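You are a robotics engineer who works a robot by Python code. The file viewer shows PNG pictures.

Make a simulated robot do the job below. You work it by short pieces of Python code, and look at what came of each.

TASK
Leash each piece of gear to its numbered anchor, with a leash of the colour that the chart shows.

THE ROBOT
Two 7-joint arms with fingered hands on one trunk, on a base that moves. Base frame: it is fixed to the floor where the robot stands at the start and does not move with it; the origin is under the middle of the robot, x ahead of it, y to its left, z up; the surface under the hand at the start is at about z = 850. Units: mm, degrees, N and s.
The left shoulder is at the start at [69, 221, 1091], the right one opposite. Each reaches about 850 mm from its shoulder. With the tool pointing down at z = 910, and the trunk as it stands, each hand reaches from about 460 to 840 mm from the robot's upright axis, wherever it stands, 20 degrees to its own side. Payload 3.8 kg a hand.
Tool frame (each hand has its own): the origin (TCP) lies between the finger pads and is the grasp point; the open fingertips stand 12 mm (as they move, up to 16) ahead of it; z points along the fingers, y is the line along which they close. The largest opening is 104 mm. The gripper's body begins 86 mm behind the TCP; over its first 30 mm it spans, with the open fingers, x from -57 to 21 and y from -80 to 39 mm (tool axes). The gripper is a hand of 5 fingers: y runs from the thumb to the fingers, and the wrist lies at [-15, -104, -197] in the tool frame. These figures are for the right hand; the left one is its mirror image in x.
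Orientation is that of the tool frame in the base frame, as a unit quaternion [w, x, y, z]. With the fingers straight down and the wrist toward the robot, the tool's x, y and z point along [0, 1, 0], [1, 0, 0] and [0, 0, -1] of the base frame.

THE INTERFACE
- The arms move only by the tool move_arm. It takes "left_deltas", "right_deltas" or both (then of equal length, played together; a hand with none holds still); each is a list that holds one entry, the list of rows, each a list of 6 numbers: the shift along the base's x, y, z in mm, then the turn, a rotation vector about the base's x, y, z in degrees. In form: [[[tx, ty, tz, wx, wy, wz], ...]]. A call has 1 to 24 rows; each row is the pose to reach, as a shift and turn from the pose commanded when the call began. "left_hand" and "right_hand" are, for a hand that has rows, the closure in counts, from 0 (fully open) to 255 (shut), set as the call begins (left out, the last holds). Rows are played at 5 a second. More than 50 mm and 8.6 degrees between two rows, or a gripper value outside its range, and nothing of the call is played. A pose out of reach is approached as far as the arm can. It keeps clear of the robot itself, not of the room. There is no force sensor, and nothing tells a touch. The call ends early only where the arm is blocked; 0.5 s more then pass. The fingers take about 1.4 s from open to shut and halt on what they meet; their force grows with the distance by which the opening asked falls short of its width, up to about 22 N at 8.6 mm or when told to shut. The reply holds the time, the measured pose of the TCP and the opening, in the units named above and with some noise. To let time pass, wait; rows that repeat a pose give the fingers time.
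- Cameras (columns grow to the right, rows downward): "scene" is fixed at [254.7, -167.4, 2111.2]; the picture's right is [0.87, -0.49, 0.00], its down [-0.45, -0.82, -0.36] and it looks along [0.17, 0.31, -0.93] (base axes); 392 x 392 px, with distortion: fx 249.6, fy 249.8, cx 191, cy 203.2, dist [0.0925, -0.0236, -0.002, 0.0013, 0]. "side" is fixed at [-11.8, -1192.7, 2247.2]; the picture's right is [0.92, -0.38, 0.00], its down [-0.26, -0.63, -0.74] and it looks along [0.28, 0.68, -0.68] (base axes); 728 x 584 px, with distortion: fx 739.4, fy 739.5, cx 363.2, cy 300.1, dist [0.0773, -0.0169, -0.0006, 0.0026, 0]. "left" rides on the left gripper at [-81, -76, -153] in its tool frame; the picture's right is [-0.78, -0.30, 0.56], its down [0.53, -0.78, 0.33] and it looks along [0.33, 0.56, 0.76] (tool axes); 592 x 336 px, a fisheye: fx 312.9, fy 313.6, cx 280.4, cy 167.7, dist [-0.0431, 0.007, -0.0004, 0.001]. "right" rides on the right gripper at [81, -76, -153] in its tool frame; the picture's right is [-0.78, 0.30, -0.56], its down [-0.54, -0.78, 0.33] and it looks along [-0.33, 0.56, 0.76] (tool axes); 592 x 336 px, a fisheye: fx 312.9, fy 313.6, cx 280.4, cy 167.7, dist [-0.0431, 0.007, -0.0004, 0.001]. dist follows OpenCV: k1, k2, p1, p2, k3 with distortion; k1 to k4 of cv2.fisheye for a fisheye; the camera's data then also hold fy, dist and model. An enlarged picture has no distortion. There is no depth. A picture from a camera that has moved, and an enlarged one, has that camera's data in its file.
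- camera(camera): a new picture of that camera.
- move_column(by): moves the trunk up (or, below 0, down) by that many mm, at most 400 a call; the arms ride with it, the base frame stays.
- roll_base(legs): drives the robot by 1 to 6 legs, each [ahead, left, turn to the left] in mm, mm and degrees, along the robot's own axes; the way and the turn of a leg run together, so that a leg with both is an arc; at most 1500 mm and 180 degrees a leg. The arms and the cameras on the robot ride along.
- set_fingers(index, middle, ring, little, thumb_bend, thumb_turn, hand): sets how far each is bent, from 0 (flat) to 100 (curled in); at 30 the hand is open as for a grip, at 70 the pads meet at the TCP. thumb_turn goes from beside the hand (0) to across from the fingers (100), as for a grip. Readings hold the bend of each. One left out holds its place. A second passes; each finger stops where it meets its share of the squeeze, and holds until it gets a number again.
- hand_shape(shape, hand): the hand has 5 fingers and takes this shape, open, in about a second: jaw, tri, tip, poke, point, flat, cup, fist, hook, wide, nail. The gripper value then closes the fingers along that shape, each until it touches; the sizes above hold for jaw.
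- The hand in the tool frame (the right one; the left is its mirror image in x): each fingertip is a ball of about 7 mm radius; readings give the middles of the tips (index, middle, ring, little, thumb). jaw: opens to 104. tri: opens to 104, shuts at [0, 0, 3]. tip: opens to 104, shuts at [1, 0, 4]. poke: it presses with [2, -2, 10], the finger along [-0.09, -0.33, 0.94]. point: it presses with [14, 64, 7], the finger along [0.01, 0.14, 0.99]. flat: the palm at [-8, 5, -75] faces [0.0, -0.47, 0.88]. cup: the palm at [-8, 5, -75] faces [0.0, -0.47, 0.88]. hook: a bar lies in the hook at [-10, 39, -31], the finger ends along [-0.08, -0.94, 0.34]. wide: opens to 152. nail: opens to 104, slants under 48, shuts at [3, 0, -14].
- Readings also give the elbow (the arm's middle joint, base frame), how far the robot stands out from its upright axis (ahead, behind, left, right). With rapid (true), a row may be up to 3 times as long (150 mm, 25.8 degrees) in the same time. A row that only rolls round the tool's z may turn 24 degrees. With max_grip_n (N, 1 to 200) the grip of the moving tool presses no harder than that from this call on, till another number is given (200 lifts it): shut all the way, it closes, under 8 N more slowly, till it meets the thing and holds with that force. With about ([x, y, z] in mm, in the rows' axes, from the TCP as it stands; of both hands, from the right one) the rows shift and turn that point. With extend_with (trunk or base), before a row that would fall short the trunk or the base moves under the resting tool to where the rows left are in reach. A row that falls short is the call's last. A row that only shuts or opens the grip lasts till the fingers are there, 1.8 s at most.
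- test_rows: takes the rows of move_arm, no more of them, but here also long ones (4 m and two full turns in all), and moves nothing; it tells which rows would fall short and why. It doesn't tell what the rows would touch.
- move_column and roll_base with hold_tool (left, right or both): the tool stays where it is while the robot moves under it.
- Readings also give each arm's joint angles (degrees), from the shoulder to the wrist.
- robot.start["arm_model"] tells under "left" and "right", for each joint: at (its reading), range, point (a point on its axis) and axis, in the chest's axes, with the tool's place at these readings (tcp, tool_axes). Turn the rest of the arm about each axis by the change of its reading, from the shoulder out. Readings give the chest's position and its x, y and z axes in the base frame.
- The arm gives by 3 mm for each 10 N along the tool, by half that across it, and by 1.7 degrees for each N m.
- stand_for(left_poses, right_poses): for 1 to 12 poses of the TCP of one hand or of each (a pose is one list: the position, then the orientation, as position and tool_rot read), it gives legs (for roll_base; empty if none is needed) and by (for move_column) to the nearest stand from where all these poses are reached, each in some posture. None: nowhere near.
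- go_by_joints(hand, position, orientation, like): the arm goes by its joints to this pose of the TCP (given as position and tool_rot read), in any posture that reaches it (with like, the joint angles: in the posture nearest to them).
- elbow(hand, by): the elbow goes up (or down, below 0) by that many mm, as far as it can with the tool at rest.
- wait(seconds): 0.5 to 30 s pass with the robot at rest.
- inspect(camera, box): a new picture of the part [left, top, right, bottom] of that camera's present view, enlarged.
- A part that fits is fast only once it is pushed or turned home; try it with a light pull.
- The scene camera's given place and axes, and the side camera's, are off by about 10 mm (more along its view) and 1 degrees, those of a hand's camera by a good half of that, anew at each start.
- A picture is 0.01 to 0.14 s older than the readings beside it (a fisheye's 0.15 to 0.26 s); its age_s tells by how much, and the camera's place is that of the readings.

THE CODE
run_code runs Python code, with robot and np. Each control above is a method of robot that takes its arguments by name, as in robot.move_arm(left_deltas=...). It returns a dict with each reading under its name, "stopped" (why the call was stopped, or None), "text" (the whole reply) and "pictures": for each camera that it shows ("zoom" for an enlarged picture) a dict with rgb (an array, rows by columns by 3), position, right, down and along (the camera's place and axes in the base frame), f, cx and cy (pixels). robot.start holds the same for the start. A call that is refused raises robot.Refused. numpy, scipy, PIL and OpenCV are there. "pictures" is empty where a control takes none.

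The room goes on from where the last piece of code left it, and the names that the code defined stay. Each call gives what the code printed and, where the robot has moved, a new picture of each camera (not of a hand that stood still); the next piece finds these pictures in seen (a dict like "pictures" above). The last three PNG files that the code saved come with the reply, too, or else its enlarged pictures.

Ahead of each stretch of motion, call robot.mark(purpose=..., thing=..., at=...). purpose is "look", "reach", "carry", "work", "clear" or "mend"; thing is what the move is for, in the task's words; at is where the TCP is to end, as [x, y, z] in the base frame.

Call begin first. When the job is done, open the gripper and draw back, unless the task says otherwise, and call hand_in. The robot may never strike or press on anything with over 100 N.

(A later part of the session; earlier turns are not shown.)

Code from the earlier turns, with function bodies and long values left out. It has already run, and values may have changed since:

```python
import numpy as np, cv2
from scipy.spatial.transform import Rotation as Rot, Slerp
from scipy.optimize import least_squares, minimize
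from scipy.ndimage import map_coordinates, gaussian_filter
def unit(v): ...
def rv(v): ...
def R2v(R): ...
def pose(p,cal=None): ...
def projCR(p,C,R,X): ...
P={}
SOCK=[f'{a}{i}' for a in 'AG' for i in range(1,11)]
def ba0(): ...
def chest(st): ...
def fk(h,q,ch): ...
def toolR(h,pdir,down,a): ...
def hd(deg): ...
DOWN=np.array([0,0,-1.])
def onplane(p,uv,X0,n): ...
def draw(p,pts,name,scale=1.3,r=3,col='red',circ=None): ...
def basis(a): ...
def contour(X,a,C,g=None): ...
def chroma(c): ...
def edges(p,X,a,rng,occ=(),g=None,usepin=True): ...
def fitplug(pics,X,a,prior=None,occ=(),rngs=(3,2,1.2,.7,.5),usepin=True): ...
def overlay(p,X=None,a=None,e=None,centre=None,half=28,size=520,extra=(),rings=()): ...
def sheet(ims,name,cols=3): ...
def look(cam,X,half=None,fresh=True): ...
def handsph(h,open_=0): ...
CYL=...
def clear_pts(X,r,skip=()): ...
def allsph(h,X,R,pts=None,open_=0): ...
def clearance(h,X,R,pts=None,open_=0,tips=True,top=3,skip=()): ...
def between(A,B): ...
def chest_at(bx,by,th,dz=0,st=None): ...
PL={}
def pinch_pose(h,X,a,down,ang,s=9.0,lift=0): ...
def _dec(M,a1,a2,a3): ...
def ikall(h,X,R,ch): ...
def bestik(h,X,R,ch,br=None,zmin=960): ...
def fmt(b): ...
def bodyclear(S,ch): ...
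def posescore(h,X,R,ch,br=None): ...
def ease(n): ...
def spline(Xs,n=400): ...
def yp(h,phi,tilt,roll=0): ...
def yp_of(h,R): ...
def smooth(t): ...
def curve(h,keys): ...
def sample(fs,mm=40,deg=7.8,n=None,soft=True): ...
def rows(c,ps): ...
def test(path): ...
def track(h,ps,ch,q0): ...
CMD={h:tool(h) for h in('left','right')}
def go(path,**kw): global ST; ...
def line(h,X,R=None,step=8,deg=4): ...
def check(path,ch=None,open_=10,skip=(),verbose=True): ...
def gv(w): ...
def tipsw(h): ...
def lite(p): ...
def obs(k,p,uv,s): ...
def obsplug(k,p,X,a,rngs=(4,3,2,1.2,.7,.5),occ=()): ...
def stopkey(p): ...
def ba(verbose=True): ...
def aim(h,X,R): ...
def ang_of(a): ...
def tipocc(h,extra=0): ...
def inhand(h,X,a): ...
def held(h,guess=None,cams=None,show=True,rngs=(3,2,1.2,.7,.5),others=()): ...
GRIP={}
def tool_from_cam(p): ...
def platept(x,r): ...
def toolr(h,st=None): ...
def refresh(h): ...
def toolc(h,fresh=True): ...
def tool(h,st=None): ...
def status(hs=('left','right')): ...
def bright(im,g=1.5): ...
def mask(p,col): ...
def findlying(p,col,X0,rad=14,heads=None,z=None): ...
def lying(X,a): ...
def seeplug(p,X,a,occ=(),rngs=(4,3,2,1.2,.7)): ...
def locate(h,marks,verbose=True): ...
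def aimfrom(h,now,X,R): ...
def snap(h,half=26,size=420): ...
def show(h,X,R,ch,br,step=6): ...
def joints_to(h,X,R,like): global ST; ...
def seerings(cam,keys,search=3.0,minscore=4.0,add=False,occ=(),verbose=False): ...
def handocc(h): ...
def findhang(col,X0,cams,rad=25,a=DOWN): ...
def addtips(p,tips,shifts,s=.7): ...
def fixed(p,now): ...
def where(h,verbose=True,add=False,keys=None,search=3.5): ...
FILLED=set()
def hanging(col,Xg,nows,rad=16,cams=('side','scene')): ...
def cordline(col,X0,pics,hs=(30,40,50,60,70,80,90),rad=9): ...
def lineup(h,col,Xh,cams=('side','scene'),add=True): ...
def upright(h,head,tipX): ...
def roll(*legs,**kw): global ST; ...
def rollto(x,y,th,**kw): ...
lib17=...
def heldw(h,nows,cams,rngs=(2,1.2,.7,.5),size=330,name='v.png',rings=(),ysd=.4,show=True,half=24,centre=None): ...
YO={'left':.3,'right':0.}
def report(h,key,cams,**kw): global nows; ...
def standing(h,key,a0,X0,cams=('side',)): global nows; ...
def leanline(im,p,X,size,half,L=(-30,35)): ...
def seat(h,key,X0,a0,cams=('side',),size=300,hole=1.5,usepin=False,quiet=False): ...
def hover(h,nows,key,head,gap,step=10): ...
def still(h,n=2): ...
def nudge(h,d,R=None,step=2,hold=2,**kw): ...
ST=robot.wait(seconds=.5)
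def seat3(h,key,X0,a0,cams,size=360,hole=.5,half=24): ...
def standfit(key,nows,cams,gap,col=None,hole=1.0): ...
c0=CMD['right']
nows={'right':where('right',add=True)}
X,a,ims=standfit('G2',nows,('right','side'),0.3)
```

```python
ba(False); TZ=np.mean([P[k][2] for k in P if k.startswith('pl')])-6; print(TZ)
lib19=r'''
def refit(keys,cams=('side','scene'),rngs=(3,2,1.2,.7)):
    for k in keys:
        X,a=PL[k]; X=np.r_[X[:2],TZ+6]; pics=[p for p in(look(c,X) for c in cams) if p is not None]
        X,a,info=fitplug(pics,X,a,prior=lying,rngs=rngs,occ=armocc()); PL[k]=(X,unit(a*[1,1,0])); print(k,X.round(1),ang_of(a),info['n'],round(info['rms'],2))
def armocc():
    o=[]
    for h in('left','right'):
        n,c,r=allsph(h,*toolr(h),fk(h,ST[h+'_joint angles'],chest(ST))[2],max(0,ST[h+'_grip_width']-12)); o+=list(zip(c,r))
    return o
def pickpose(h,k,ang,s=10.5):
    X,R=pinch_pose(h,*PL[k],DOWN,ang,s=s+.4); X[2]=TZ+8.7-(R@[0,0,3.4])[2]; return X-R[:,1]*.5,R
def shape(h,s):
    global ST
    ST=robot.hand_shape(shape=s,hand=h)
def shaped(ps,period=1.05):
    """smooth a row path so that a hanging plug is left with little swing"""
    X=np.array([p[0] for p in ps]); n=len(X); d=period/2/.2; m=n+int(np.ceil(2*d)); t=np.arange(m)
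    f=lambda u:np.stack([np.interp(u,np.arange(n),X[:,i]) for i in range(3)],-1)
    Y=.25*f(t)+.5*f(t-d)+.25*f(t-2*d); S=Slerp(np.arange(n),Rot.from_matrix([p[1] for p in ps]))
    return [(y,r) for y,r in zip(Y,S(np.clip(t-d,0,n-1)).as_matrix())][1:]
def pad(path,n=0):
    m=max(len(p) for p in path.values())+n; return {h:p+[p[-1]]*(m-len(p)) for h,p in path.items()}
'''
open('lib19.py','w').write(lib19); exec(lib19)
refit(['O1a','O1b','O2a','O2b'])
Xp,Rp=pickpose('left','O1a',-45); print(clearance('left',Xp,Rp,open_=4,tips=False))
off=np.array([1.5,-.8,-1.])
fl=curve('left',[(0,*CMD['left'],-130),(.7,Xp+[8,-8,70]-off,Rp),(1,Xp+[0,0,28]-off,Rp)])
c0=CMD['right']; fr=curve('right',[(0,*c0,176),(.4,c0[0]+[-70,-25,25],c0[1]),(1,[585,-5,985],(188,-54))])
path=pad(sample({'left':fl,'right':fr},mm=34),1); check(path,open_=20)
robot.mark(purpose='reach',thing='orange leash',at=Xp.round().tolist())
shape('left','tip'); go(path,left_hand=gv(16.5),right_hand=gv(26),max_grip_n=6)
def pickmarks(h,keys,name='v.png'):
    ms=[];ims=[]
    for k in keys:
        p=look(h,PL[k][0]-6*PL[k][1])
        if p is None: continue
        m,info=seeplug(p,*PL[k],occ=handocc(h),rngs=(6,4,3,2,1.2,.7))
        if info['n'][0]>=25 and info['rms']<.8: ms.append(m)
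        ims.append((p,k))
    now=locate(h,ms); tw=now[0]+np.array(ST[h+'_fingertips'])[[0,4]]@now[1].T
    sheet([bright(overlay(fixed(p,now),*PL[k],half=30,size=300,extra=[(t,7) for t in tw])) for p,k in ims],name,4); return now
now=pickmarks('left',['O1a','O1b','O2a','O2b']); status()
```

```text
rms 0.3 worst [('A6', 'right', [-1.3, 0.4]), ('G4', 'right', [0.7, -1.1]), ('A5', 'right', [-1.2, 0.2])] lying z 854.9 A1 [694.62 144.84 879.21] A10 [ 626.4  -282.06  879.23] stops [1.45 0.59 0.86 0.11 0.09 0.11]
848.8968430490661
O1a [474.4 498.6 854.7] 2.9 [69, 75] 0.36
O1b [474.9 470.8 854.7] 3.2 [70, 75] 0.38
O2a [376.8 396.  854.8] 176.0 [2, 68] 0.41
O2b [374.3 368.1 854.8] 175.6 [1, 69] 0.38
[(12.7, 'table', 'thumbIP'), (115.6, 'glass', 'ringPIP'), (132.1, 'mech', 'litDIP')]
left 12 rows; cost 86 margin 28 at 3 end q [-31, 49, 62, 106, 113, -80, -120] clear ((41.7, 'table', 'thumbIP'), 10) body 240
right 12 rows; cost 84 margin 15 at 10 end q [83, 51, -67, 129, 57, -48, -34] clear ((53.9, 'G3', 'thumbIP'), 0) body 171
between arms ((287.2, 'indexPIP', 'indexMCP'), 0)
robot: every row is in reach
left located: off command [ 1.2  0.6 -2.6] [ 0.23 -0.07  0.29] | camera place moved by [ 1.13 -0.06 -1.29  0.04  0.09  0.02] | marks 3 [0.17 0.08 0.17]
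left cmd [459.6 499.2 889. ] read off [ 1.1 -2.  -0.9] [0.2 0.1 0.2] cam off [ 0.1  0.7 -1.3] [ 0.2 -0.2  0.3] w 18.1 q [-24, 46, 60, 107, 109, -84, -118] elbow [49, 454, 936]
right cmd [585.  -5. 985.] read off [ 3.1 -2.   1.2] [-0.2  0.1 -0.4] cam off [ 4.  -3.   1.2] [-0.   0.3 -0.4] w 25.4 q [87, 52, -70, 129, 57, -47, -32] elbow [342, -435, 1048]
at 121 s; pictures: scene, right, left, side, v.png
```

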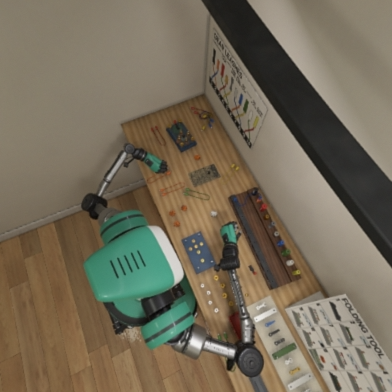

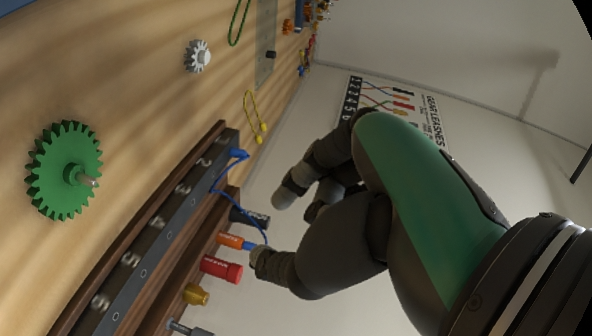

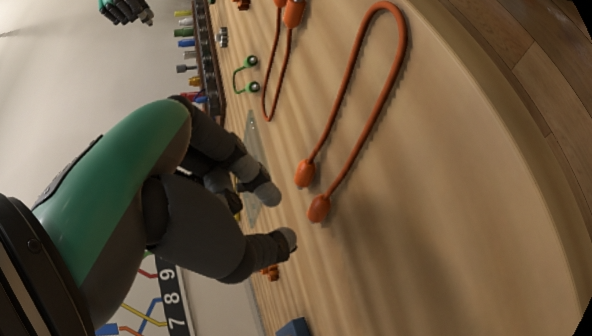

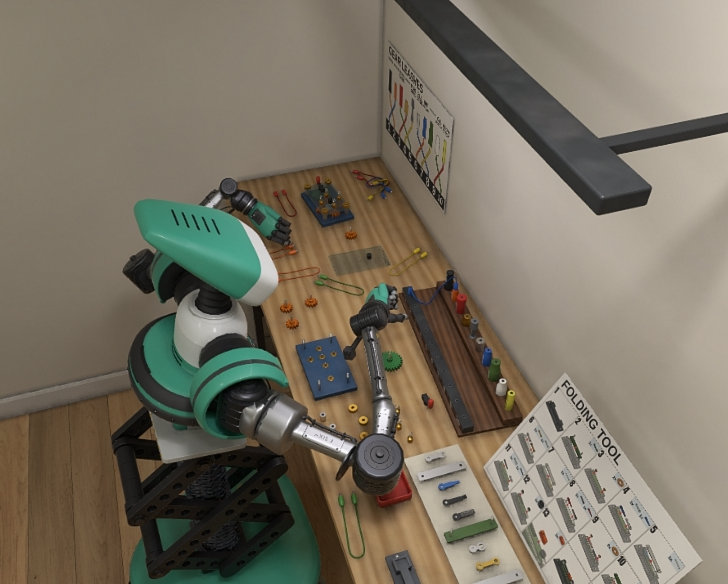

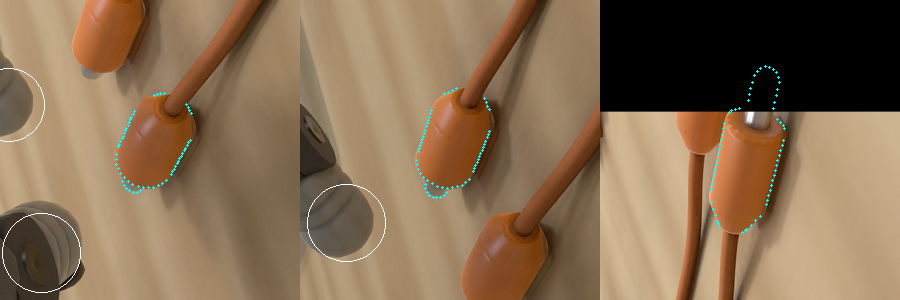

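```python
def grasp(h,k,ang,now,s=10.5,N=6,cams=None):
    Xp,Rp=pickpose(h,k,ang,s); Xc,Rc=aimfrom(h,now,Xp-[0,0,.6],Rp); hg=CMD[h][0][2]-Xc[2]
    go(pad(sample({h:curve(h,[(0,*CMD[h],None),(.5,Xc+[0,0,hg*.5],Rc),(1,Xc,Rc)])},mm=8)))
    go({h:still(h,1)},**{h+'_hand':255},max_grip_n=N)
    a=Rp.T@PL[k][1]; dn=Rp.T@DOWN; GRIP[h]=(np.array([0,YO[h],3.3])+s*a+2.8*dn,a)
    nows={h:toolc(h)}; print(ST[h+'_fingertips'][::4],ST[h+'_grip_width'])
    return heldw(h,nows,cams or [h],rngs=(3,2,1.2,.7),size=400)
grasp('left','O1a',-45,now); status(['left'])
```

```text
[[-0.9, 9.2, 3.2], [-0.3, -12.7, 2.6]] 9.6
left plug: face [ 5.16  0.74 13.15] s 11.2 axis at [-2.8  1.1  5.2] angle -45.2 skew -1.6 | n [26] rms 0.84 sd [0.64 0.3  0.19] bias [0.01]
left cmd [459.9 497.8 862. ] read off [ 2.9 -3.  -0.4] [0.5 0.  0.4] cam off [ 1.2  0.9 -1.4] [ 0.4 -0.2  0.6] w 9.6 q [-25, 45, 57, 106, 108, -81, -122] elbow [45, 446, 931]
at 123 s; pictures: scene, left, side, v.png
```

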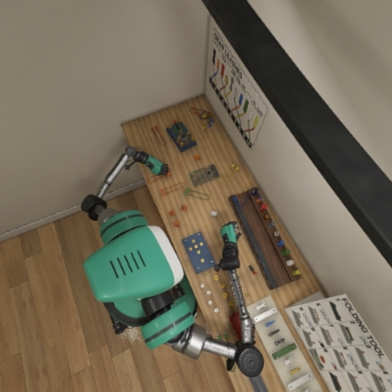

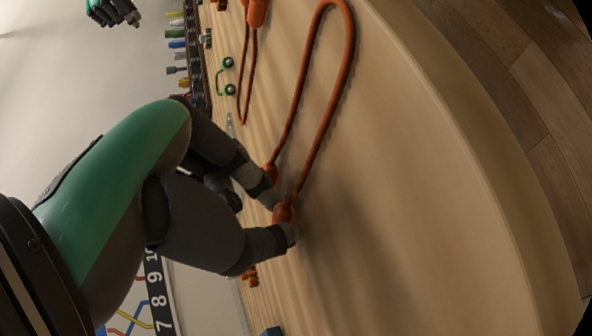

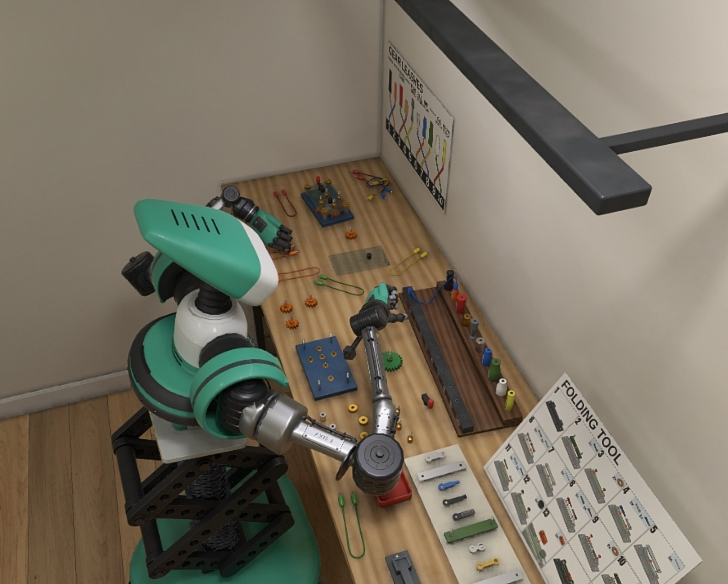

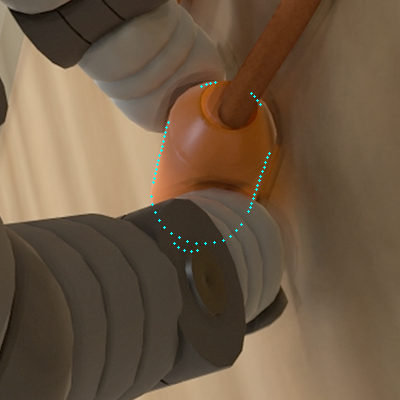

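```python
CYL['pA1']=(P['A1'][0],P['A1'][1],6.5,903); CYL['pG2']=(P['G2'][0],P['G2'][1],6.5,P['G2'][2]+24)
for hh in(-45,-35,-25): print(hh,clearance('left',*upright('left',hh,P['A2']+[0,0,-2]),open_=4,tips=False,top=2))
X0,R0=CMD['left']; ph0=yp_of('left',R0)[0]-360
XL=np.array([618,85,1215.])
fl=curve('left',[(0,X0,R0,ph0),(.07,X0+[0,0,20],R0),(.25,X0+[-5,-5,130],(ph0+5,-38)),(.5,X0+[5,-25,300],(ph0+45,-8)),(.75,[545,300,1212],(-90,25)),(1,XL,(-50,45))])
pl=sample({'left':fl},mm=42)['left']; pl=[CMD['left']]+pl; pl=shaped(pl)
Xpre=np.array([625,70,968.])-hd(8)*42
pr=[CMD['right']]*(len(pl)-8)+sample({'right':curve('right',[(0,*CMD['right'],188),(1,Xpre,(188,-54))])},n=8)['right']
path={'left':pl,'right':pr}; check(path,open_=10)
print(np.round([p[0][2] for p in pl[:8]]))
```

```text
-45 [(3.3, 'pA1', 'midPIP'), (17.9, 'bar', 'ringPIP')]
-35 [(6.3, 'pA1', 'midPIP'), (21.9, 'bar', 'ringPIP')]
-25 [(10.6, 'pA1', 'indexm'), (25.1, 'bar', 'thumbIP')]
left 30 rows; cost 335 margin 10 at 11 end q [-19, 136, 69, 111, 87, -69, 124] clear ((19.7, 'table', 'thumbIP'), 0) body 87
right 30 rows; cost 341 margin 15 at 0 end q [91, 38, -78, 124, 46, -49, -21] clear ((74.5, 'post3', 'cam'), 29) body 156
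between arms ((147.1, 'thumbtip', 'palm'), 27)
robot: every row is in reach
[ 867.  877.  891.  916.  945.  977. 1012. 1046.]
at 123 s; pictures: scene, side
```

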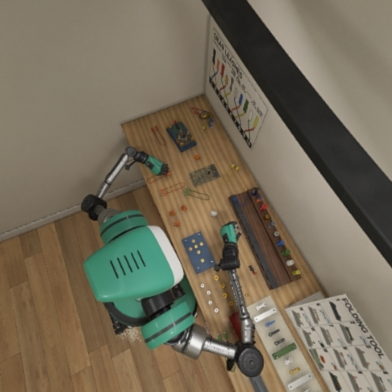

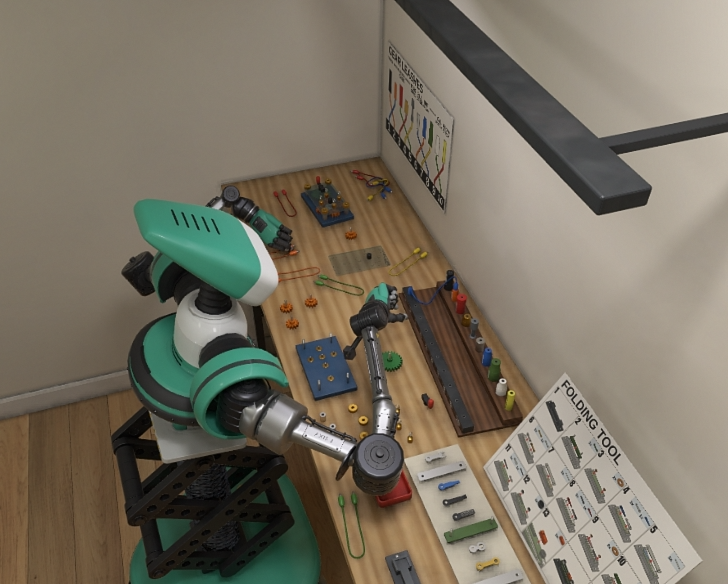

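```python
def liftcarry(h,keys1,keys2,other=None,thing='',**kw):
    """keys1: the lift (from the present pose), keys2: the carry; other: key poses of the other hand, played with the end of the carry"""
    p1=sample({h:curve(h,keys1)},mm=40)[h]; p1=line(h,p1[0][0],p1[0][1],step=10)+p1[1:]
    k2=[(0,)+tuple(keys1[-1][1:])]+keys2
    p2=sample({h:curve(h,k2)},mm=40)[h]; p2=shaped([p1[-1]]+p2); path={h:p2}; o='left' if h=='right' else 'right'; full={h:p1+p2}
    if other:
        po=sample({o:curve(o,other)},mm=34)[o]; path[o]=[CMD[o]]*max(0,len(p2)-len(po)-1)+po; path=pad(path); full=pad({h:p1+path[h],o:[CMD[o]]*len(p1)+path[o]})
    print(len(p1),len(path[h])); check(full,open_=10)
    return {h:p1},path
p1,p2=liftcarry('left',[(0,X0,R0,ph0),(.1,X0+[0,0,22],R0),(.5,X0+[-5,-5,140],(ph0+8,-35)),(1,X0+[8,-22,300],(ph0+50,-5))],[(.3,[535,400,1205],(-105,12)),(.7,[605,230,1215],(-72,35)),(1,XL,(-50,45))],[(0,*CMD['right'],188),(1,Xpre,(188,-54))])
robot.mark(purpose='carry',thing='orange leash',at=XL.tolist())
go(p1); go(p2); ST=robot.wait(seconds=2)
nows={h:where(h,add=True,search=5) for h in('left','right')}
Xh,ah,pics=hanging('orange',np.array([625,72,960.]),nows,rad=18)
sheet([overlay(p,Xh,ah,half=22,size=250) for p in pics],'v.png',4); status()
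```

```text
13 20
left 33 rows; cost 365 margin 9 at 10 end q [-19, 136, 69, 111, 87, -69, 124] clear ((23.9, 'table', 'thumbIP'), 0) body 90
right 33 rows; cost 379 margin 15 at 0 end q [91, 38, -78, 124, 46, -49, -21] clear ((74.5, 'post3', 'cam'), 31) body 156
between arms ((148.2, 'thumbtip', 'palm'), 30)
robot: every row is in reach
left located: off command [ 1.8  0.3 -0.5] [-0.34  0.06 -0.35] | camera place moved by [ 0.49  0.59  0.51 -0.07 -0.17  0.02] | marks 11 [0.07 0.05 0.08 0.07 0.16 0.07 0.08 0.07 0.05 0.08 0.13]
right located: off command [ 1.4 -3.  -0.6] [-0.12  0.21 -0.37] | camera place moved by [-0.55  0.17 -0.62 -0.07  0.01  0.06] | marks 3 [0.09 0.06 0.06]
hanging [631.8  69.8 961.7] [-0.     0.002 -1.   ] score 0.84 ['side', 'scene', 'left', 'right'] [54, 43, 43, 32] 0.48 [0.04 0.03 0.07 0.08 0.09]
left cmd [ 618.   85. 1215.] read off [ 1.7 -0.2 -0.2] [-0.4 -0.  -0.4] cam off [ 1.3 -0.3 -1. ] [-0.3  0.2 -0.4] w 7.7 q [-26, 134, 76, 111, 83, -73, 123] elbow [287, 411, 1264]
right cmd [583.4  64.2 968. ] read off [ 1.  -4.1 -0.1] [-0.2  0.1 -0.4] cam off [ 2.  -3.2 -0. ] [-0.   0.2 -0.4] w 25.4 q [86, 38, -74, 124, 45, -52, -24] elbow [382, -382, 1032]
at 133 s; pictures: scene, right, left, side, v.png
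```

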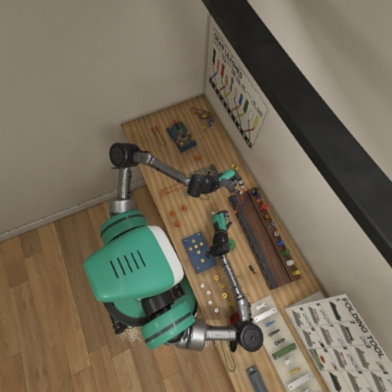

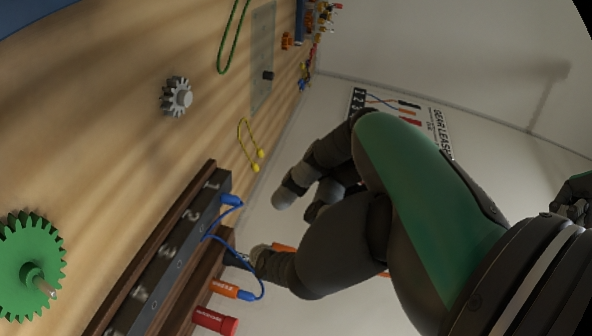

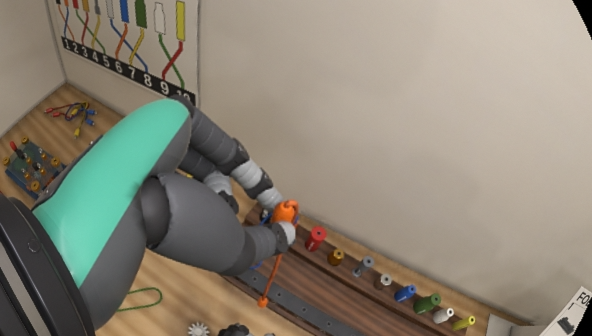

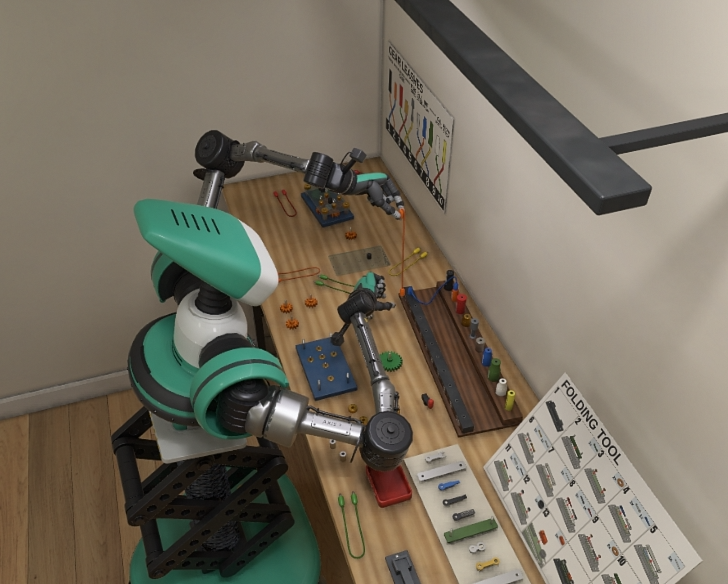

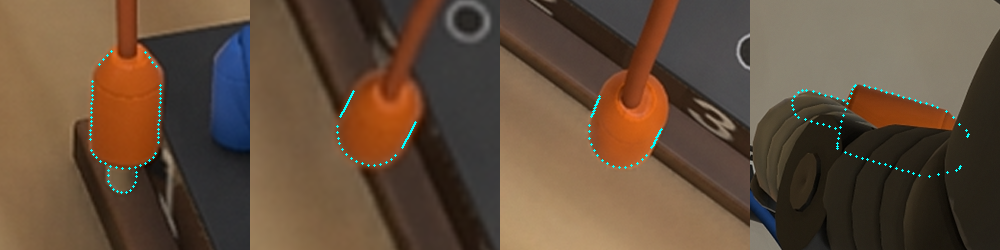

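```python
def moveto_take(h,nows,Xh,head,ang,s=10.5):
    Xt,Rt=pinch_pose(h,Xh,DOWN,hd(head),ang,s=s); Xt=Xt-Rt[:,1]*YO[h]; Xc,Rc=aimfrom(h,nows[h],Xt,Rt)
    d=np.linalg.norm(Xc-CMD[h][0])
    if d>25: path=sample({h:curve(h,[(0,*CMD[h],None),(.5,Xc-hd(head)*d*.45,Rc),(1,Xc,Rc)])},mm=14)
    else: path={h:line(h,Xc,Rc,step=4)}
    go(pad(path,2)); return Xt
def close_take(h,N=7,cams=None):
    go({h:still(h,1)},**{h+'_hand':255},max_grip_n=N); print(ST[h+'_fingertips'][::4],ST[h+'_grip_width'])
    x,a=GRIP[h]; x=x.copy(); x[1]=YO[h]; GRIP[h]=(x,a)
    return heldw(h,{h:toolc(h)},[h],rngs=(3,2,1.2,.7),size=300,name='v1.png',ysd=.3)
robot.mark(purpose='reach',thing='orange leash',at=(Xh+[0,0,13]).round().tolist())
moveto_take('right',nows,Xh,8,54)
Xh,ah,nows=lineup('right','orange',Xh)
```

```text
cord [631.2  72.8 961.7] [ 0.004 -0.007 -1.   ] {'side': 5, 'left': 5} 0.44
right located: off command [ 3.2 -2.5  1.6] [-0.32  0.48 -0.3 ] | camera place moved by [-0.64  0.66 -0.05 -0.13  0.03 -0.06] | marks 5 [0.03 0.02 0.01 0.02 0.24]
s 12.7 axis off the pinch (tool) [ 1.3  4.5 -1.7] (base) [-2.7  4.2 -0. ] [74] 0.62
at 135 s; pictures: scene, right, side, v.png
```

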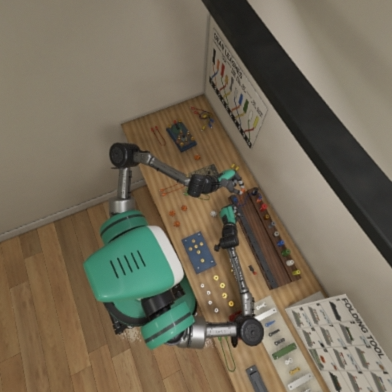

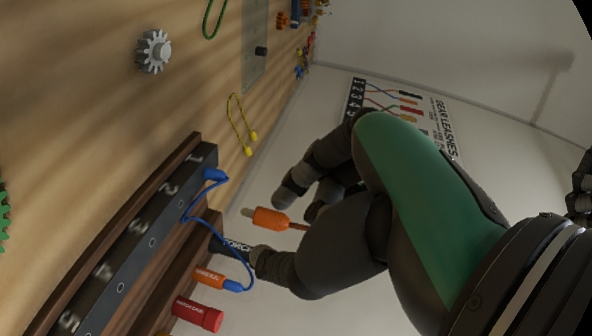

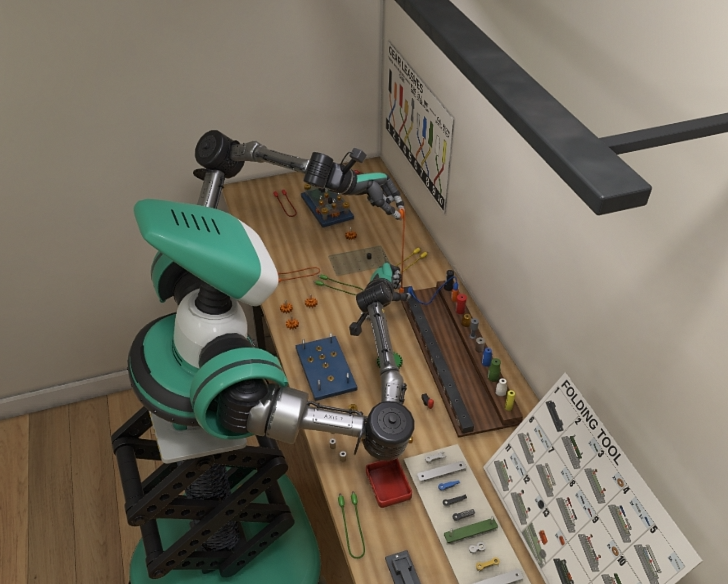

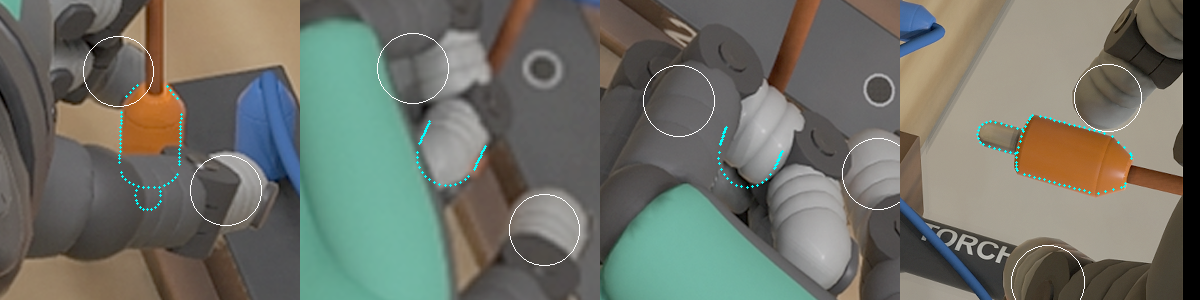

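```python
def take_fix(h,nows,X,a,s=10.5):
    T,R=nows[h]; want=R@[0,YO[h],3.3]+T; d=(X-s*a)-want; print('shift',d.round(1))
    if np.linalg.norm(d)>.8: nudge(h,d,hold=0,step=2.5)
    GRIP[h]=(np.array([0,YO[h],3.3])+s*(a@R),a@R)
take_fix('right',nows,Xh,ah); close_take('right')
for hh in(-14,-4,6): print(hh,clearance('right',*upright('right',hh,P['G1']+[0,0,-3]),open_=4,tips=False,top=2))
Xr,Rr=upright('right',-4,P['G1']+[0,0,7]); Xr=Xr-[2.3,-3.3,1]
XW=np.array([722,268,1020.])
path=pad(sample({'right':curve('right',[(0,*CMD['right'],188),(.15,CMD['right'][0]+[8,0,6],CMD['right'][1]),(.6,[745,105,1000],(180,-54)),(.85,Xr+[-8,0,20],Rr),(1,Xr,Rr)]),'left':curve('left',[(0,*CMD['left'],-50),(.3,[650,165,1160],(-50,45)),(.65,[700,245,1075],(-48,45)),(1,XW,(-46,45))])},mm=30),2)
print(np.round([np.linalg.norm(a[0]-b[0]) for a,b in zip(path['left'],path['right'])])); check(path,open_=0)
```

```text
shift [-2.5  2.5 -2.2]
[[2.0, 11.0, 3.7], [-0.2, -11.2, 2.7]] 6.2
right plug: face [7.29 0.72 9.7 ] s 9.0 axis at [0.3 1.1 4. ] angle 51.0 skew -2.4 | n [61] rms 0.79 sd [0.43 0.27 0.12] bias [0.01]
-14 [(22.3, 'pG2', 'thumbIP'), (25.6, 'G1', 'thumbIP')]
-4 [(18.8, 'pG2', 'thumbIP'), (25.3, 'G1', 'thumbIP')]
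6 [(16.4, 'pG2', 'thumbIP'), (25.0, 'G1', 'thumbIP')]
[235. 220. 206. 193. 181. 173. 168. 165. 162. 165. 168. 168. 168.]
right 13 rows; cost 78 margin 28 at 10 end q [99, 5, -85, 62, 59, -36, -32] clear ((29.3, 'pG2', 'thumbIP'), 10) body 193
left 13 rows; cost 97 margin 15 at 0 end q [-36, 114, 50, 109, 60, -45, 118] clear ((134.5, 'back wall', 'indexPIP'), 10) body 95
between arms ((75.3, 'thumbtip', 'litMCP'), 5)
robot: every row is in reach
at 137 s; pictures: scene, right, side, v1.png
```

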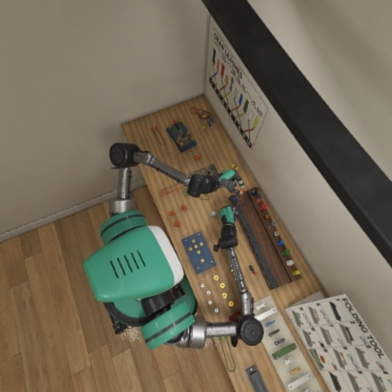

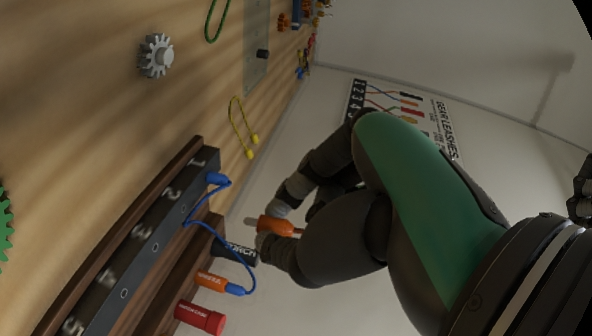

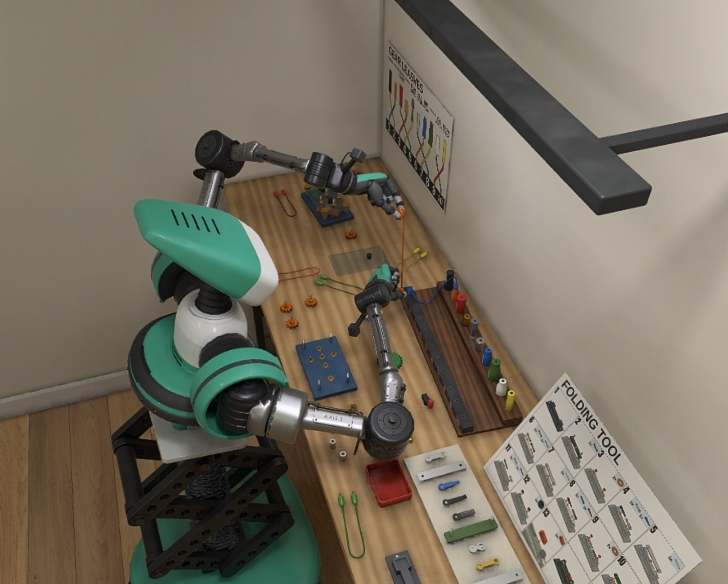

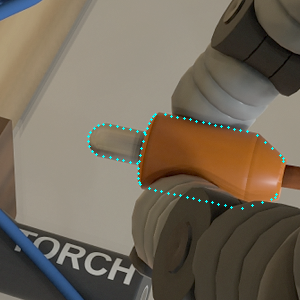

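```python
lib17=lib17.replace("return [(c[1]-YO[h])/ysd,aa[1]/.05,","return [(np.degrees(np.arctan2(aa[0]*(1 if h=='right' else -1),aa[2]))-ANG[h])/ASD[h],(c[1]-YO[h])/ysd,aa[1]/.05,").replace("YO={'left':.3,'right':0.}","")
exec(lib17); ANG={'right':54,'left':-46}; ASD={'right':.25,'left':1.5}; YO['right']=1.5
robot.mark(purpose='carry',thing='orange leash to the torch',at=Xr.round().tolist())
go(path)
def align(h,key,cams,add=True):
    global nows
    o='left' if h=='right' else 'right'
    nows={k:where(k,search=5,add=add,verbose=(k==h)) for k in(h,o) if k==h or k in cams}
    X,a=heldw(h,nows,cams,rings=[P[key]],half=26,size=340); e=X+10*a-P[key]; print('tip-socket',e.round(2),a.round(3)); return e
e=align('right','G1',['right','side'])
```

```text
right located: off command [ 3.3 -3.4 -0.9] [-0.11  0.1  -0.41] | camera place moved by [-0.99 -0.05  0.19 -0.05 -0.05 -0.07] | marks 2 [0.02 0.02]
right plug: face [7.37 0.53 9.28] s 9.3 axis at [-0.1  0.9  3.8] angle 53.8 skew -2.4 | n [53, 16] rms 0.7 sd [0.12 0.05 0.06] bias [-0.   -0.15]
tip-socket [ 0.04 -0.27  5.32] [-0.051  0.004 -0.999]
at 140 s; pictures: scene, right, left, side, v.png
```

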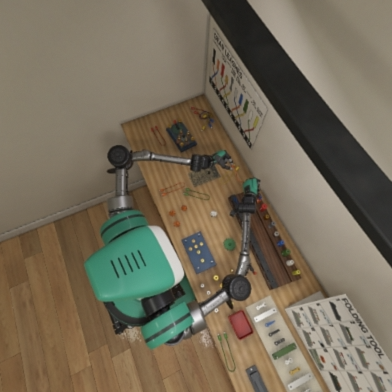

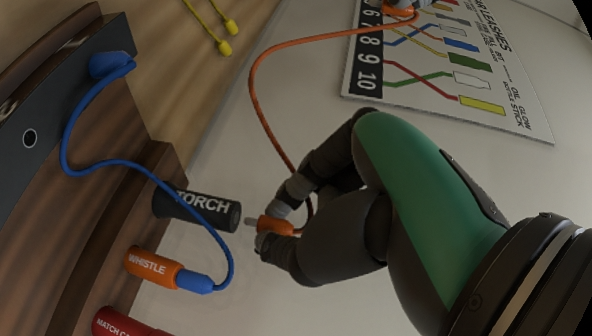

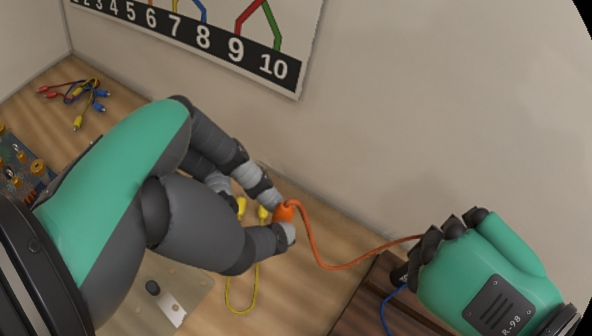

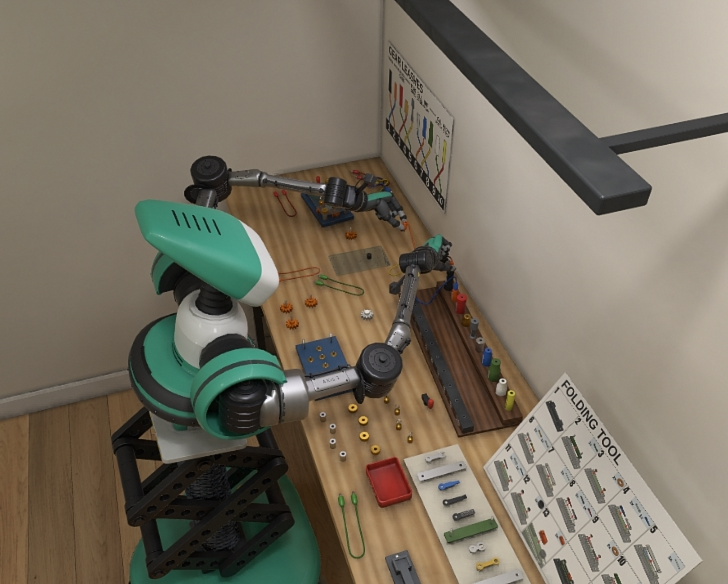

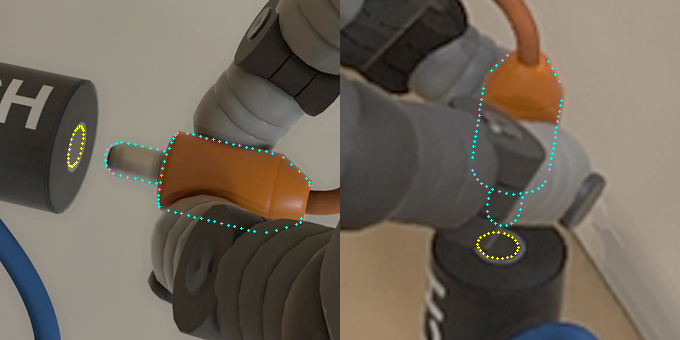

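```python
def place(h,key,e,head,depth=3.5,frac=1.0,bias=(0,0)):
    """line the pin up just over the socket and feed it in"""
    Xt,Rt=upright(h,head,P[key]+[bias[0],bias[1],0]); Xc,Rc=aimfrom(h,nows[h],Xt,Rt); X0,R0=CMD[h]
    if frac<1:
        Rc=rv(R2v(Rc@R0.T)*frac)@R0; x,a=GRIP[h]; Rn=(nows[h][1]@R0.T)@Rc; Xc=aimfrom(h,nows[h],P[key]+[bias[0],bias[1],0]-Rn@(x+10*a),Rn)[0]
    gap=min(2.0,max(e[2],.8)); ps=line(h,Xc+[0,0,gap],Rc,step=2.5,deg=2); lat=np.linalg.norm((Xc-X0)[:2])
    if lat>1: ps.append(ps[-1])
    n=int(np.ceil((gap+depth)/2)); ps+=[(Xc+[0,0,gap-(gap+depth)*t],Rc) for t in ease(n)]
    go({h:ps+[ps[-1]]})
def loosen(h,up,w=15,back=0.6):
    c0=CMD[h]; go({h:[(c0[0]+[0,0,back],c0[1])]},**{h+'_hand':255},max_grip_n=2.5)
    c0=CMD[h]; go({h:[c0,c0]+line(h,c0[0]+up,step=5)+[(c0[0]+up,c0[1])]*2},**{h+'_hand':gv(w)},max_grip_n=6)
def measure(h,key,cams,gap,hole=.6,size=330):
    global nows
    o='left' if h=='right' else 'right'
    nows={k:where(k,search=4,keys=[q for q in SOCK if q!=key and q not in FILLED],verbose=False) for k in(h,o) if k==h or k in cams}
    X0=P[key]+[0,0,gap]; pics=[p for p in (look(c,X0+[0,0,8]) for c in cams) if p is not None]; pics=[fixed(p,nows[p['cam']]) if p['cam'] in nows else p for p in pics]
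    occ=[]
    for k in nows:
        n,c,r=handsph(k,ST[k+'_fingertips'][0][1]-ST[k+'_fingertips'][4][1]-26); occ+=[(nows[k][0]+nows[k][1]@cc,rr) for nm,cc,rr in zip(n,c,r) if nm not in('cam','bracket')]
    def prior(x,aa):
        c=x+aa*(P[key][2]-1-x[2])/aa[2]; return list((c-P[key])[:2]/hole)+list(aa[:2]/.06)
    X,a,info=fitplug(pics,X0,DOWN,occ=occ,prior=prior,rngs=(4,3,2,1.2,.7),usepin=False); T,R=nows[h]; m=T+R@[0,YO[h]*.6,3.3]; s=np.dot(X-m,a)
    print(key,'face-socket',(X-P[key]).round(1),'axis',a[:2].round(3),'| pinch-socket',(m-P[key]).round(1),'s',round(s,1),'axis-pinch',(X-s*a-m).round(1),'| hand off',(T-CMD[h][0]).round(1),info['n'],round(info['rms'],2))
    ex=[(P[key]+[0,0,z],.25) for z in(-20,-10,10,20,30)]
    sheet([bright(overlay(p,X,a,half=24,size=size,rings=[P[key]],centre=P[key]+[0,0,11],extra=ex)) for p in pics],'v.png',4)
    return X,a
robot.mark(purpose='work',thing='orange leash into the torch',at=(P['G1']+[0,0,20]).round().tolist())
place('right','G1',e,-4,depth=3.8,frac=.5,bias=(-.5,0))
X,a=measure('right','G1',['right','side'],7.5)
```

```text
G1 face-socket [-0.   1.   8.4] axis [ 0.044 -0.001] | pinch-socket [-1.2  1.  17.8] s 9.5 axis-pinch [0.8 0.1 0. ] | hand off [ 2.5 -2.4  1.3] [38, 16] 0.72
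at 142 s; pictures: scene, right, side, v.png
```

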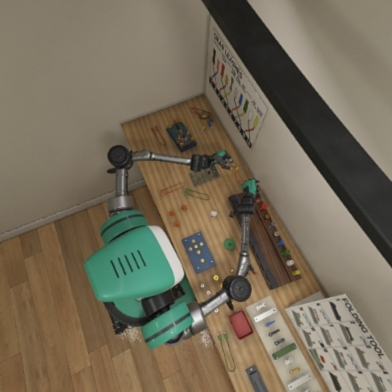

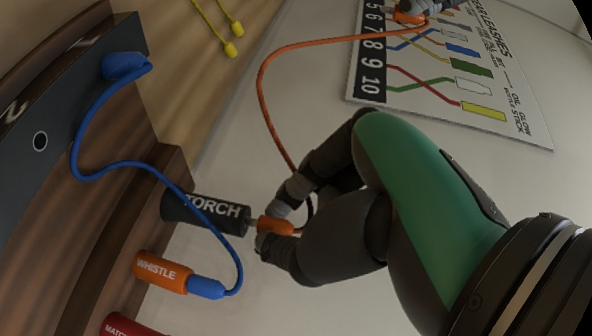

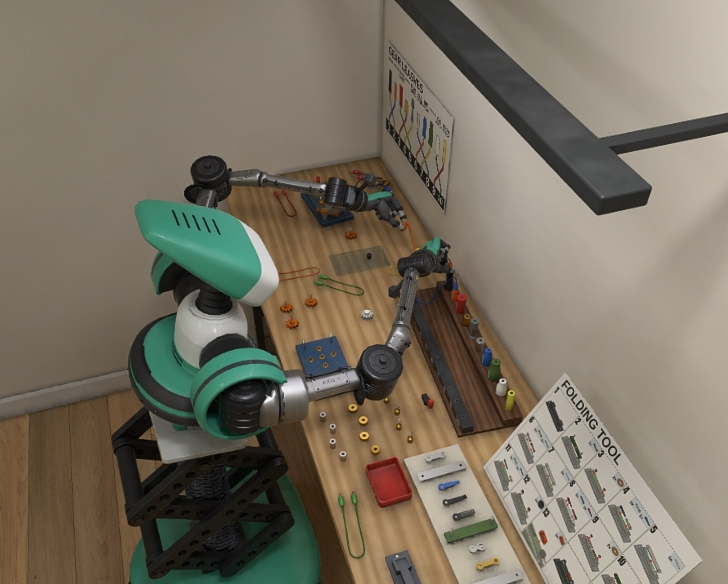

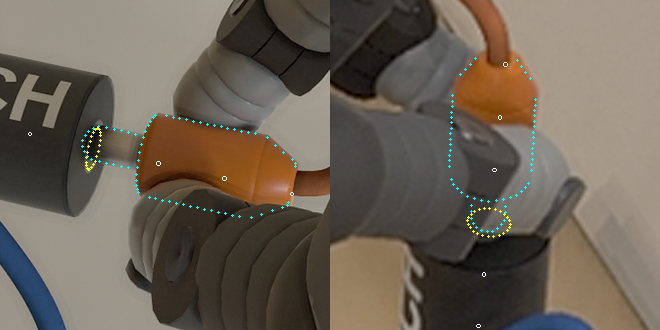

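```python
loosen('right',np.array([0.3,0,12.8]),back=1.4)
X,a=measure('right','G1',['right','side'],8.3)
```

```text
G1 face-socket [-0.9 -0.5  8.6] axis [0.069 0.024] | pinch-socket [-1.4  0.8 30.7] s 22.0 axis-pinch [-1.  -1.8 -0.1] | hand off [ 2.  -2.6 -0. ] [55, 3] 0.55
at 145 s; pictures: scene, right, side, v.png
```

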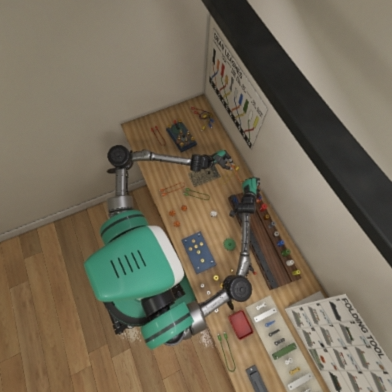

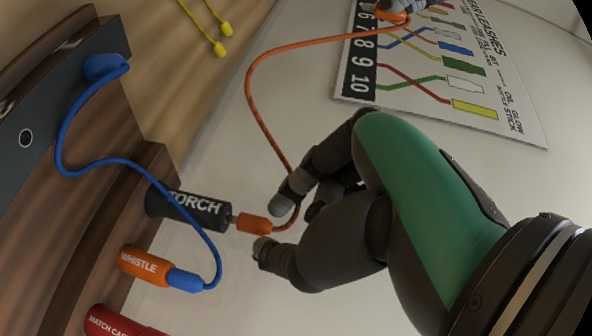

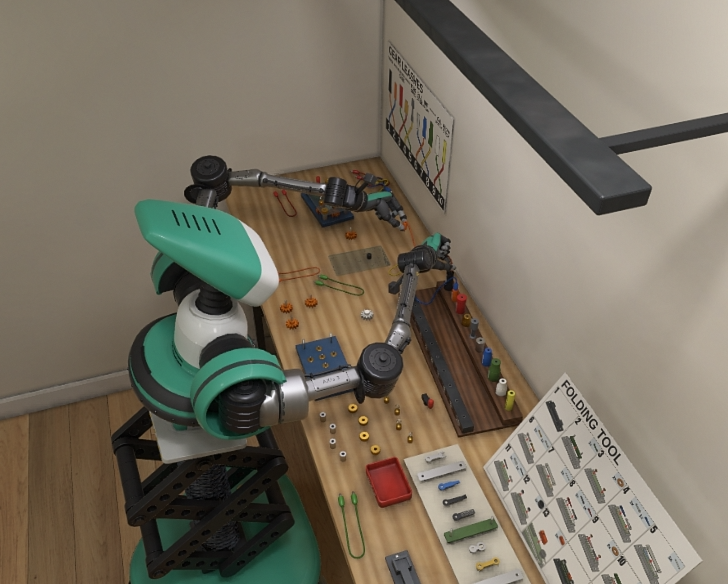

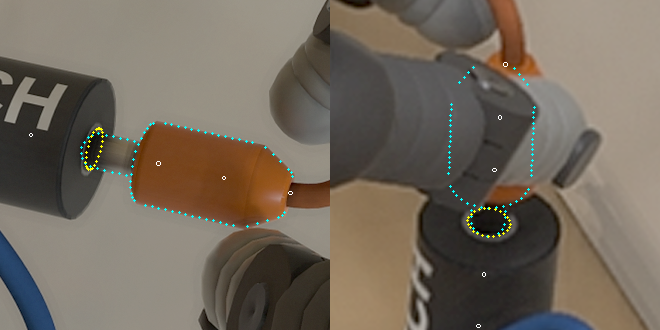

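```python
lib20=r'''
def stub(p,col,top,rad=7):
    """sideways offset of the cord where it leaves the plug's top, seen in picture p: (normal, n.X) or None"""
    M=mask(p,col); C,R=pose(p); v=unit(top-C); n=unit(np.cross(v,DOWN)); up=unit(np.cross(n,v)); up*=np.sign(up[2]); t=np.arange(-rad,rad,.1); L=[]
    for hgt in np.arange(-1,7.1,.5):
        m=map_coordinates(M,projCR(p,C,R,top+up*hgt+t[:,None]*n).T[::-1],order=1); on=m>.5
        if on.sum()==0 or on[0] or on[-1]: continue
        i=np.where(on)[0]; wd=(i[-1]-i[0]+1)*.1
        if 2.9<wd<4.7 and on.sum()*.1>wd-.4: L.append((hgt,(t[i[0]]+t[i[-1]])/2))
    if len(L)<3: return None
    L=np.array(L[:5]); sl=np.polyfit(L[:,0],L[:,1],1)[0]; o=L[0,1]-sl*.9
    if abs(sl)>.75: return None
    return n,float(n@top+o),.35+abs(sl)
def fit2(pics,X,a,prior,occ,rngs=(3,2,1.2,.7),usepin=False,stubs=()):
    """as fitplug, but a near camera's word on depth and on the lean along its view counts little"""
    X=np.array(X,float); a=unit(a); n=len(pics); PS=[pose(p) for p in pics]; V=[unit(X-8*a-C) for C,_ in PS]; ex=np.zeros((n,3))
    sd=[(2.5,.05) if p['cam'] in('left','right') else (.01,.001) for p in pics]
    def own(x,aa,i,e):
        c=x-8*aa; w=unit(V[i]-np.dot(V[i],aa)*aa); a2=unit(aa+e[1]*w); return c+e[0]*V[i]+8*a2,a2
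    for rng in rngs:
        E=[edges(p,*own(X,a,i,ex[i]),rng,occ,usepin=usepin) for i,p in enumerate(pics)]; u,w=basis(a)
        def un(v): return X+v[:3],unit(a+(v[3]*u+v[4]*w)/20)
        def g(v):
            x,aa=un(v); r=[];q=[]
            for i,(p,e,(C,R)) in enumerate(zip(pics,E,PS)):
                z=v[5+3*i:8+3*i]; uv=projCR(p,C,R,contour(*own(x,aa,i,z),C)[0]); d=((uv-e['uv'])*e['nn']).sum(1)/e['sc']+z[2]*(e['kind']==0)
                r+=list((d/np.maximum(.15,.5/e['sc'])/np.where(e['kind']==1,1.6,1))[e['ok']]/max(1,rng)); q+=[z[0]/sd[i][0],z[1]/sd[i][1],z[2]/.05]
            r=np.array(r); return np.r_[np.sign(r)*np.sqrt(np.log1p(r*r)),q,v[:5]/30,prior(x,aa),[(nn@(x-21.5*aa)-o)/s for nn,o,s in stubs]]
        s=least_squares(g,np.r_[np.zeros(5),ex.ravel()],max_nfev=25,x_scale=np.r_[np.ones(5),np.tile([1,.03,.1],n)]); X,a=un(s.x); ex=s.x[5:].reshape(n,3)
    sdv=np.sqrt(np.diag(np.linalg.inv(s.jac.T@s.jac)))[:3]
    return X,a,dict(E=E,n=[int(e['ok'].sum()) for e in E],rms=float(np.sqrt(np.mean(s.fun**2))),sd=sdv.round(2),ex=ex[:,:2].round(2).tolist())
def occs(nows):
    occ=[]
    for k in nows:
        n,c,r=handsph(k,ST[k+'_fingertips'][0][1]-ST[k+'_fingertips'][4][1]-26); occ+=[(nows[k][0]+nows[k][1]@cc,rr) for nm,cc,rr in zip(n,c,r) if nm not in('cam','bracket')]
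    return occ
def getpics(cams,X,nows):
    pics=[p for p in (look(c,X) for c in cams) if p is not None]; return [fixed(p,nows[p['cam']]) if p['cam'] in nows else p for p in pics]
def measure(h,key,cams,gap,hole=.8,size=330,usestub=True,a0=None):
    global nows
    o='left' if h=='right' else 'right'
    nows={k:where(k,search=4,keys=[q for q in SOCK if q!=key and q not in FILLED],verbose=False) for k in(h,o) if k==h or k in cams}
    X0=P[key]+[0,0,gap]; pics=getpics(cams,X0+[0,0,10],nows)
    stubs=[s for s in(stub(p,COL,X0+[0,0,21.1]) for p in pics if p['cam']=='side' and usestub) if s]
    def prior(x,aa):
        c=x+aa*(P[key][2]-1-x[2])/aa[2]; return list((c-P[key])[:2]/hole)+list(aa[:2]/.06)
    X,a,info=fit2(pics,X0,DOWN if a0 is None else a0,prior,occs(nows),rngs=(4,3,2,1.2,.7),stubs=stubs); T,R=nows[h]; m=T+R@[0,YO[h]*.6,3.3]; s=np.dot(X-m,a)
    print(key,'face-socket',(X-P[key]).round(1),'axis',a[:2].round(3),'| pinch-socket',(m-P[key]).round(1),'s',round(s,1),'axis-pinch',(X-s*a-m).round(1),'| hand off',(T-CMD[h][0]).round(1),info['n'],'stubs',len(stubs),round(info['rms'],2),info['ex'][0])
    ex=[(P[key]+[0,0,z],.25) for z in(-20,-10,10,20,30)]; measure.m=m
    sheet([bright(overlay(p,X,a,half=24,size=size,rings=[P[key]],centre=P[key]+[0,0,11],extra=ex)) for p in pics],'v.png',4)
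    return X,a
def align(h,key,cams,add=True,size=330):
    global nows
    o='left' if h=='right' else 'right'
    nows={k:where(k,search=5,add=add,verbose=(k==h)) for k in(h,o) if k==h or k in cams}
    T,R=nows[h]; x0,a0=GRIP[h]; X=T+R@x0; a=R@a0; pics=getpics(cams,X-3*a,nows); mid=np.array([0,0,3.3]); sg=1 if h=='right' else -1; f0=np.cross(a0,[0,1,0]); d0=np.dot(x0-mid,f0)
    def prior(x,aa):
        x,aa=(x-T)@R,aa@R; c=x+aa*np.dot(mid-x,aa)
        return [(np.degrees(np.arctan2(aa[0]*sg,aa[2]))-ANG[h])/1.5,(c[1]-YO[h])/.5,aa[1]/.04,(np.dot(c-mid,f0)-d0)/2.5]
    X,a,info=fit2(pics,X,a,prior,occs(nows),usepin=True); x,aa=(X-T)@R,a@R; GRIP[h]=(x,aa); s=np.dot(x-mid,aa); e=X+10*a-P[key]
    print(h,'plug s',round(s,1),'axis at',(x-s*aa).round(1),'angle',round(np.degrees(np.arctan2(aa[0]*sg,aa[2])),1),'skew',round(np.degrees(np.arcsin(aa[1])),1),info['n'],round(info['rms'],2),info['ex'][0],'| tip-socket',e.round(2),a[:2].round(3))
    sheet([bright(overlay(p,X,a,half=26,size=size,centre=X,rings=[P[key]])) for p in pics],'v.png',4); return e
'''
open('lib20.py','w').write(lib20); exec(lib20); COL='orange'
X,a=measure('right','G1',['right','side'],8.3)
```

```text
G1 face-socket [ 0.4 -0.   8.1] axis [-0.001  0.001] | pinch-socket [-1.4  0.8 30.7] s 22.6 axis-pinch [ 1.9 -0.9 -0. ] | hand off [ 2.  -2.6 -0. ] [55, 2] stubs 1 0.46 [0.2, 0.05]
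at 145 s; pictures: v.png
```

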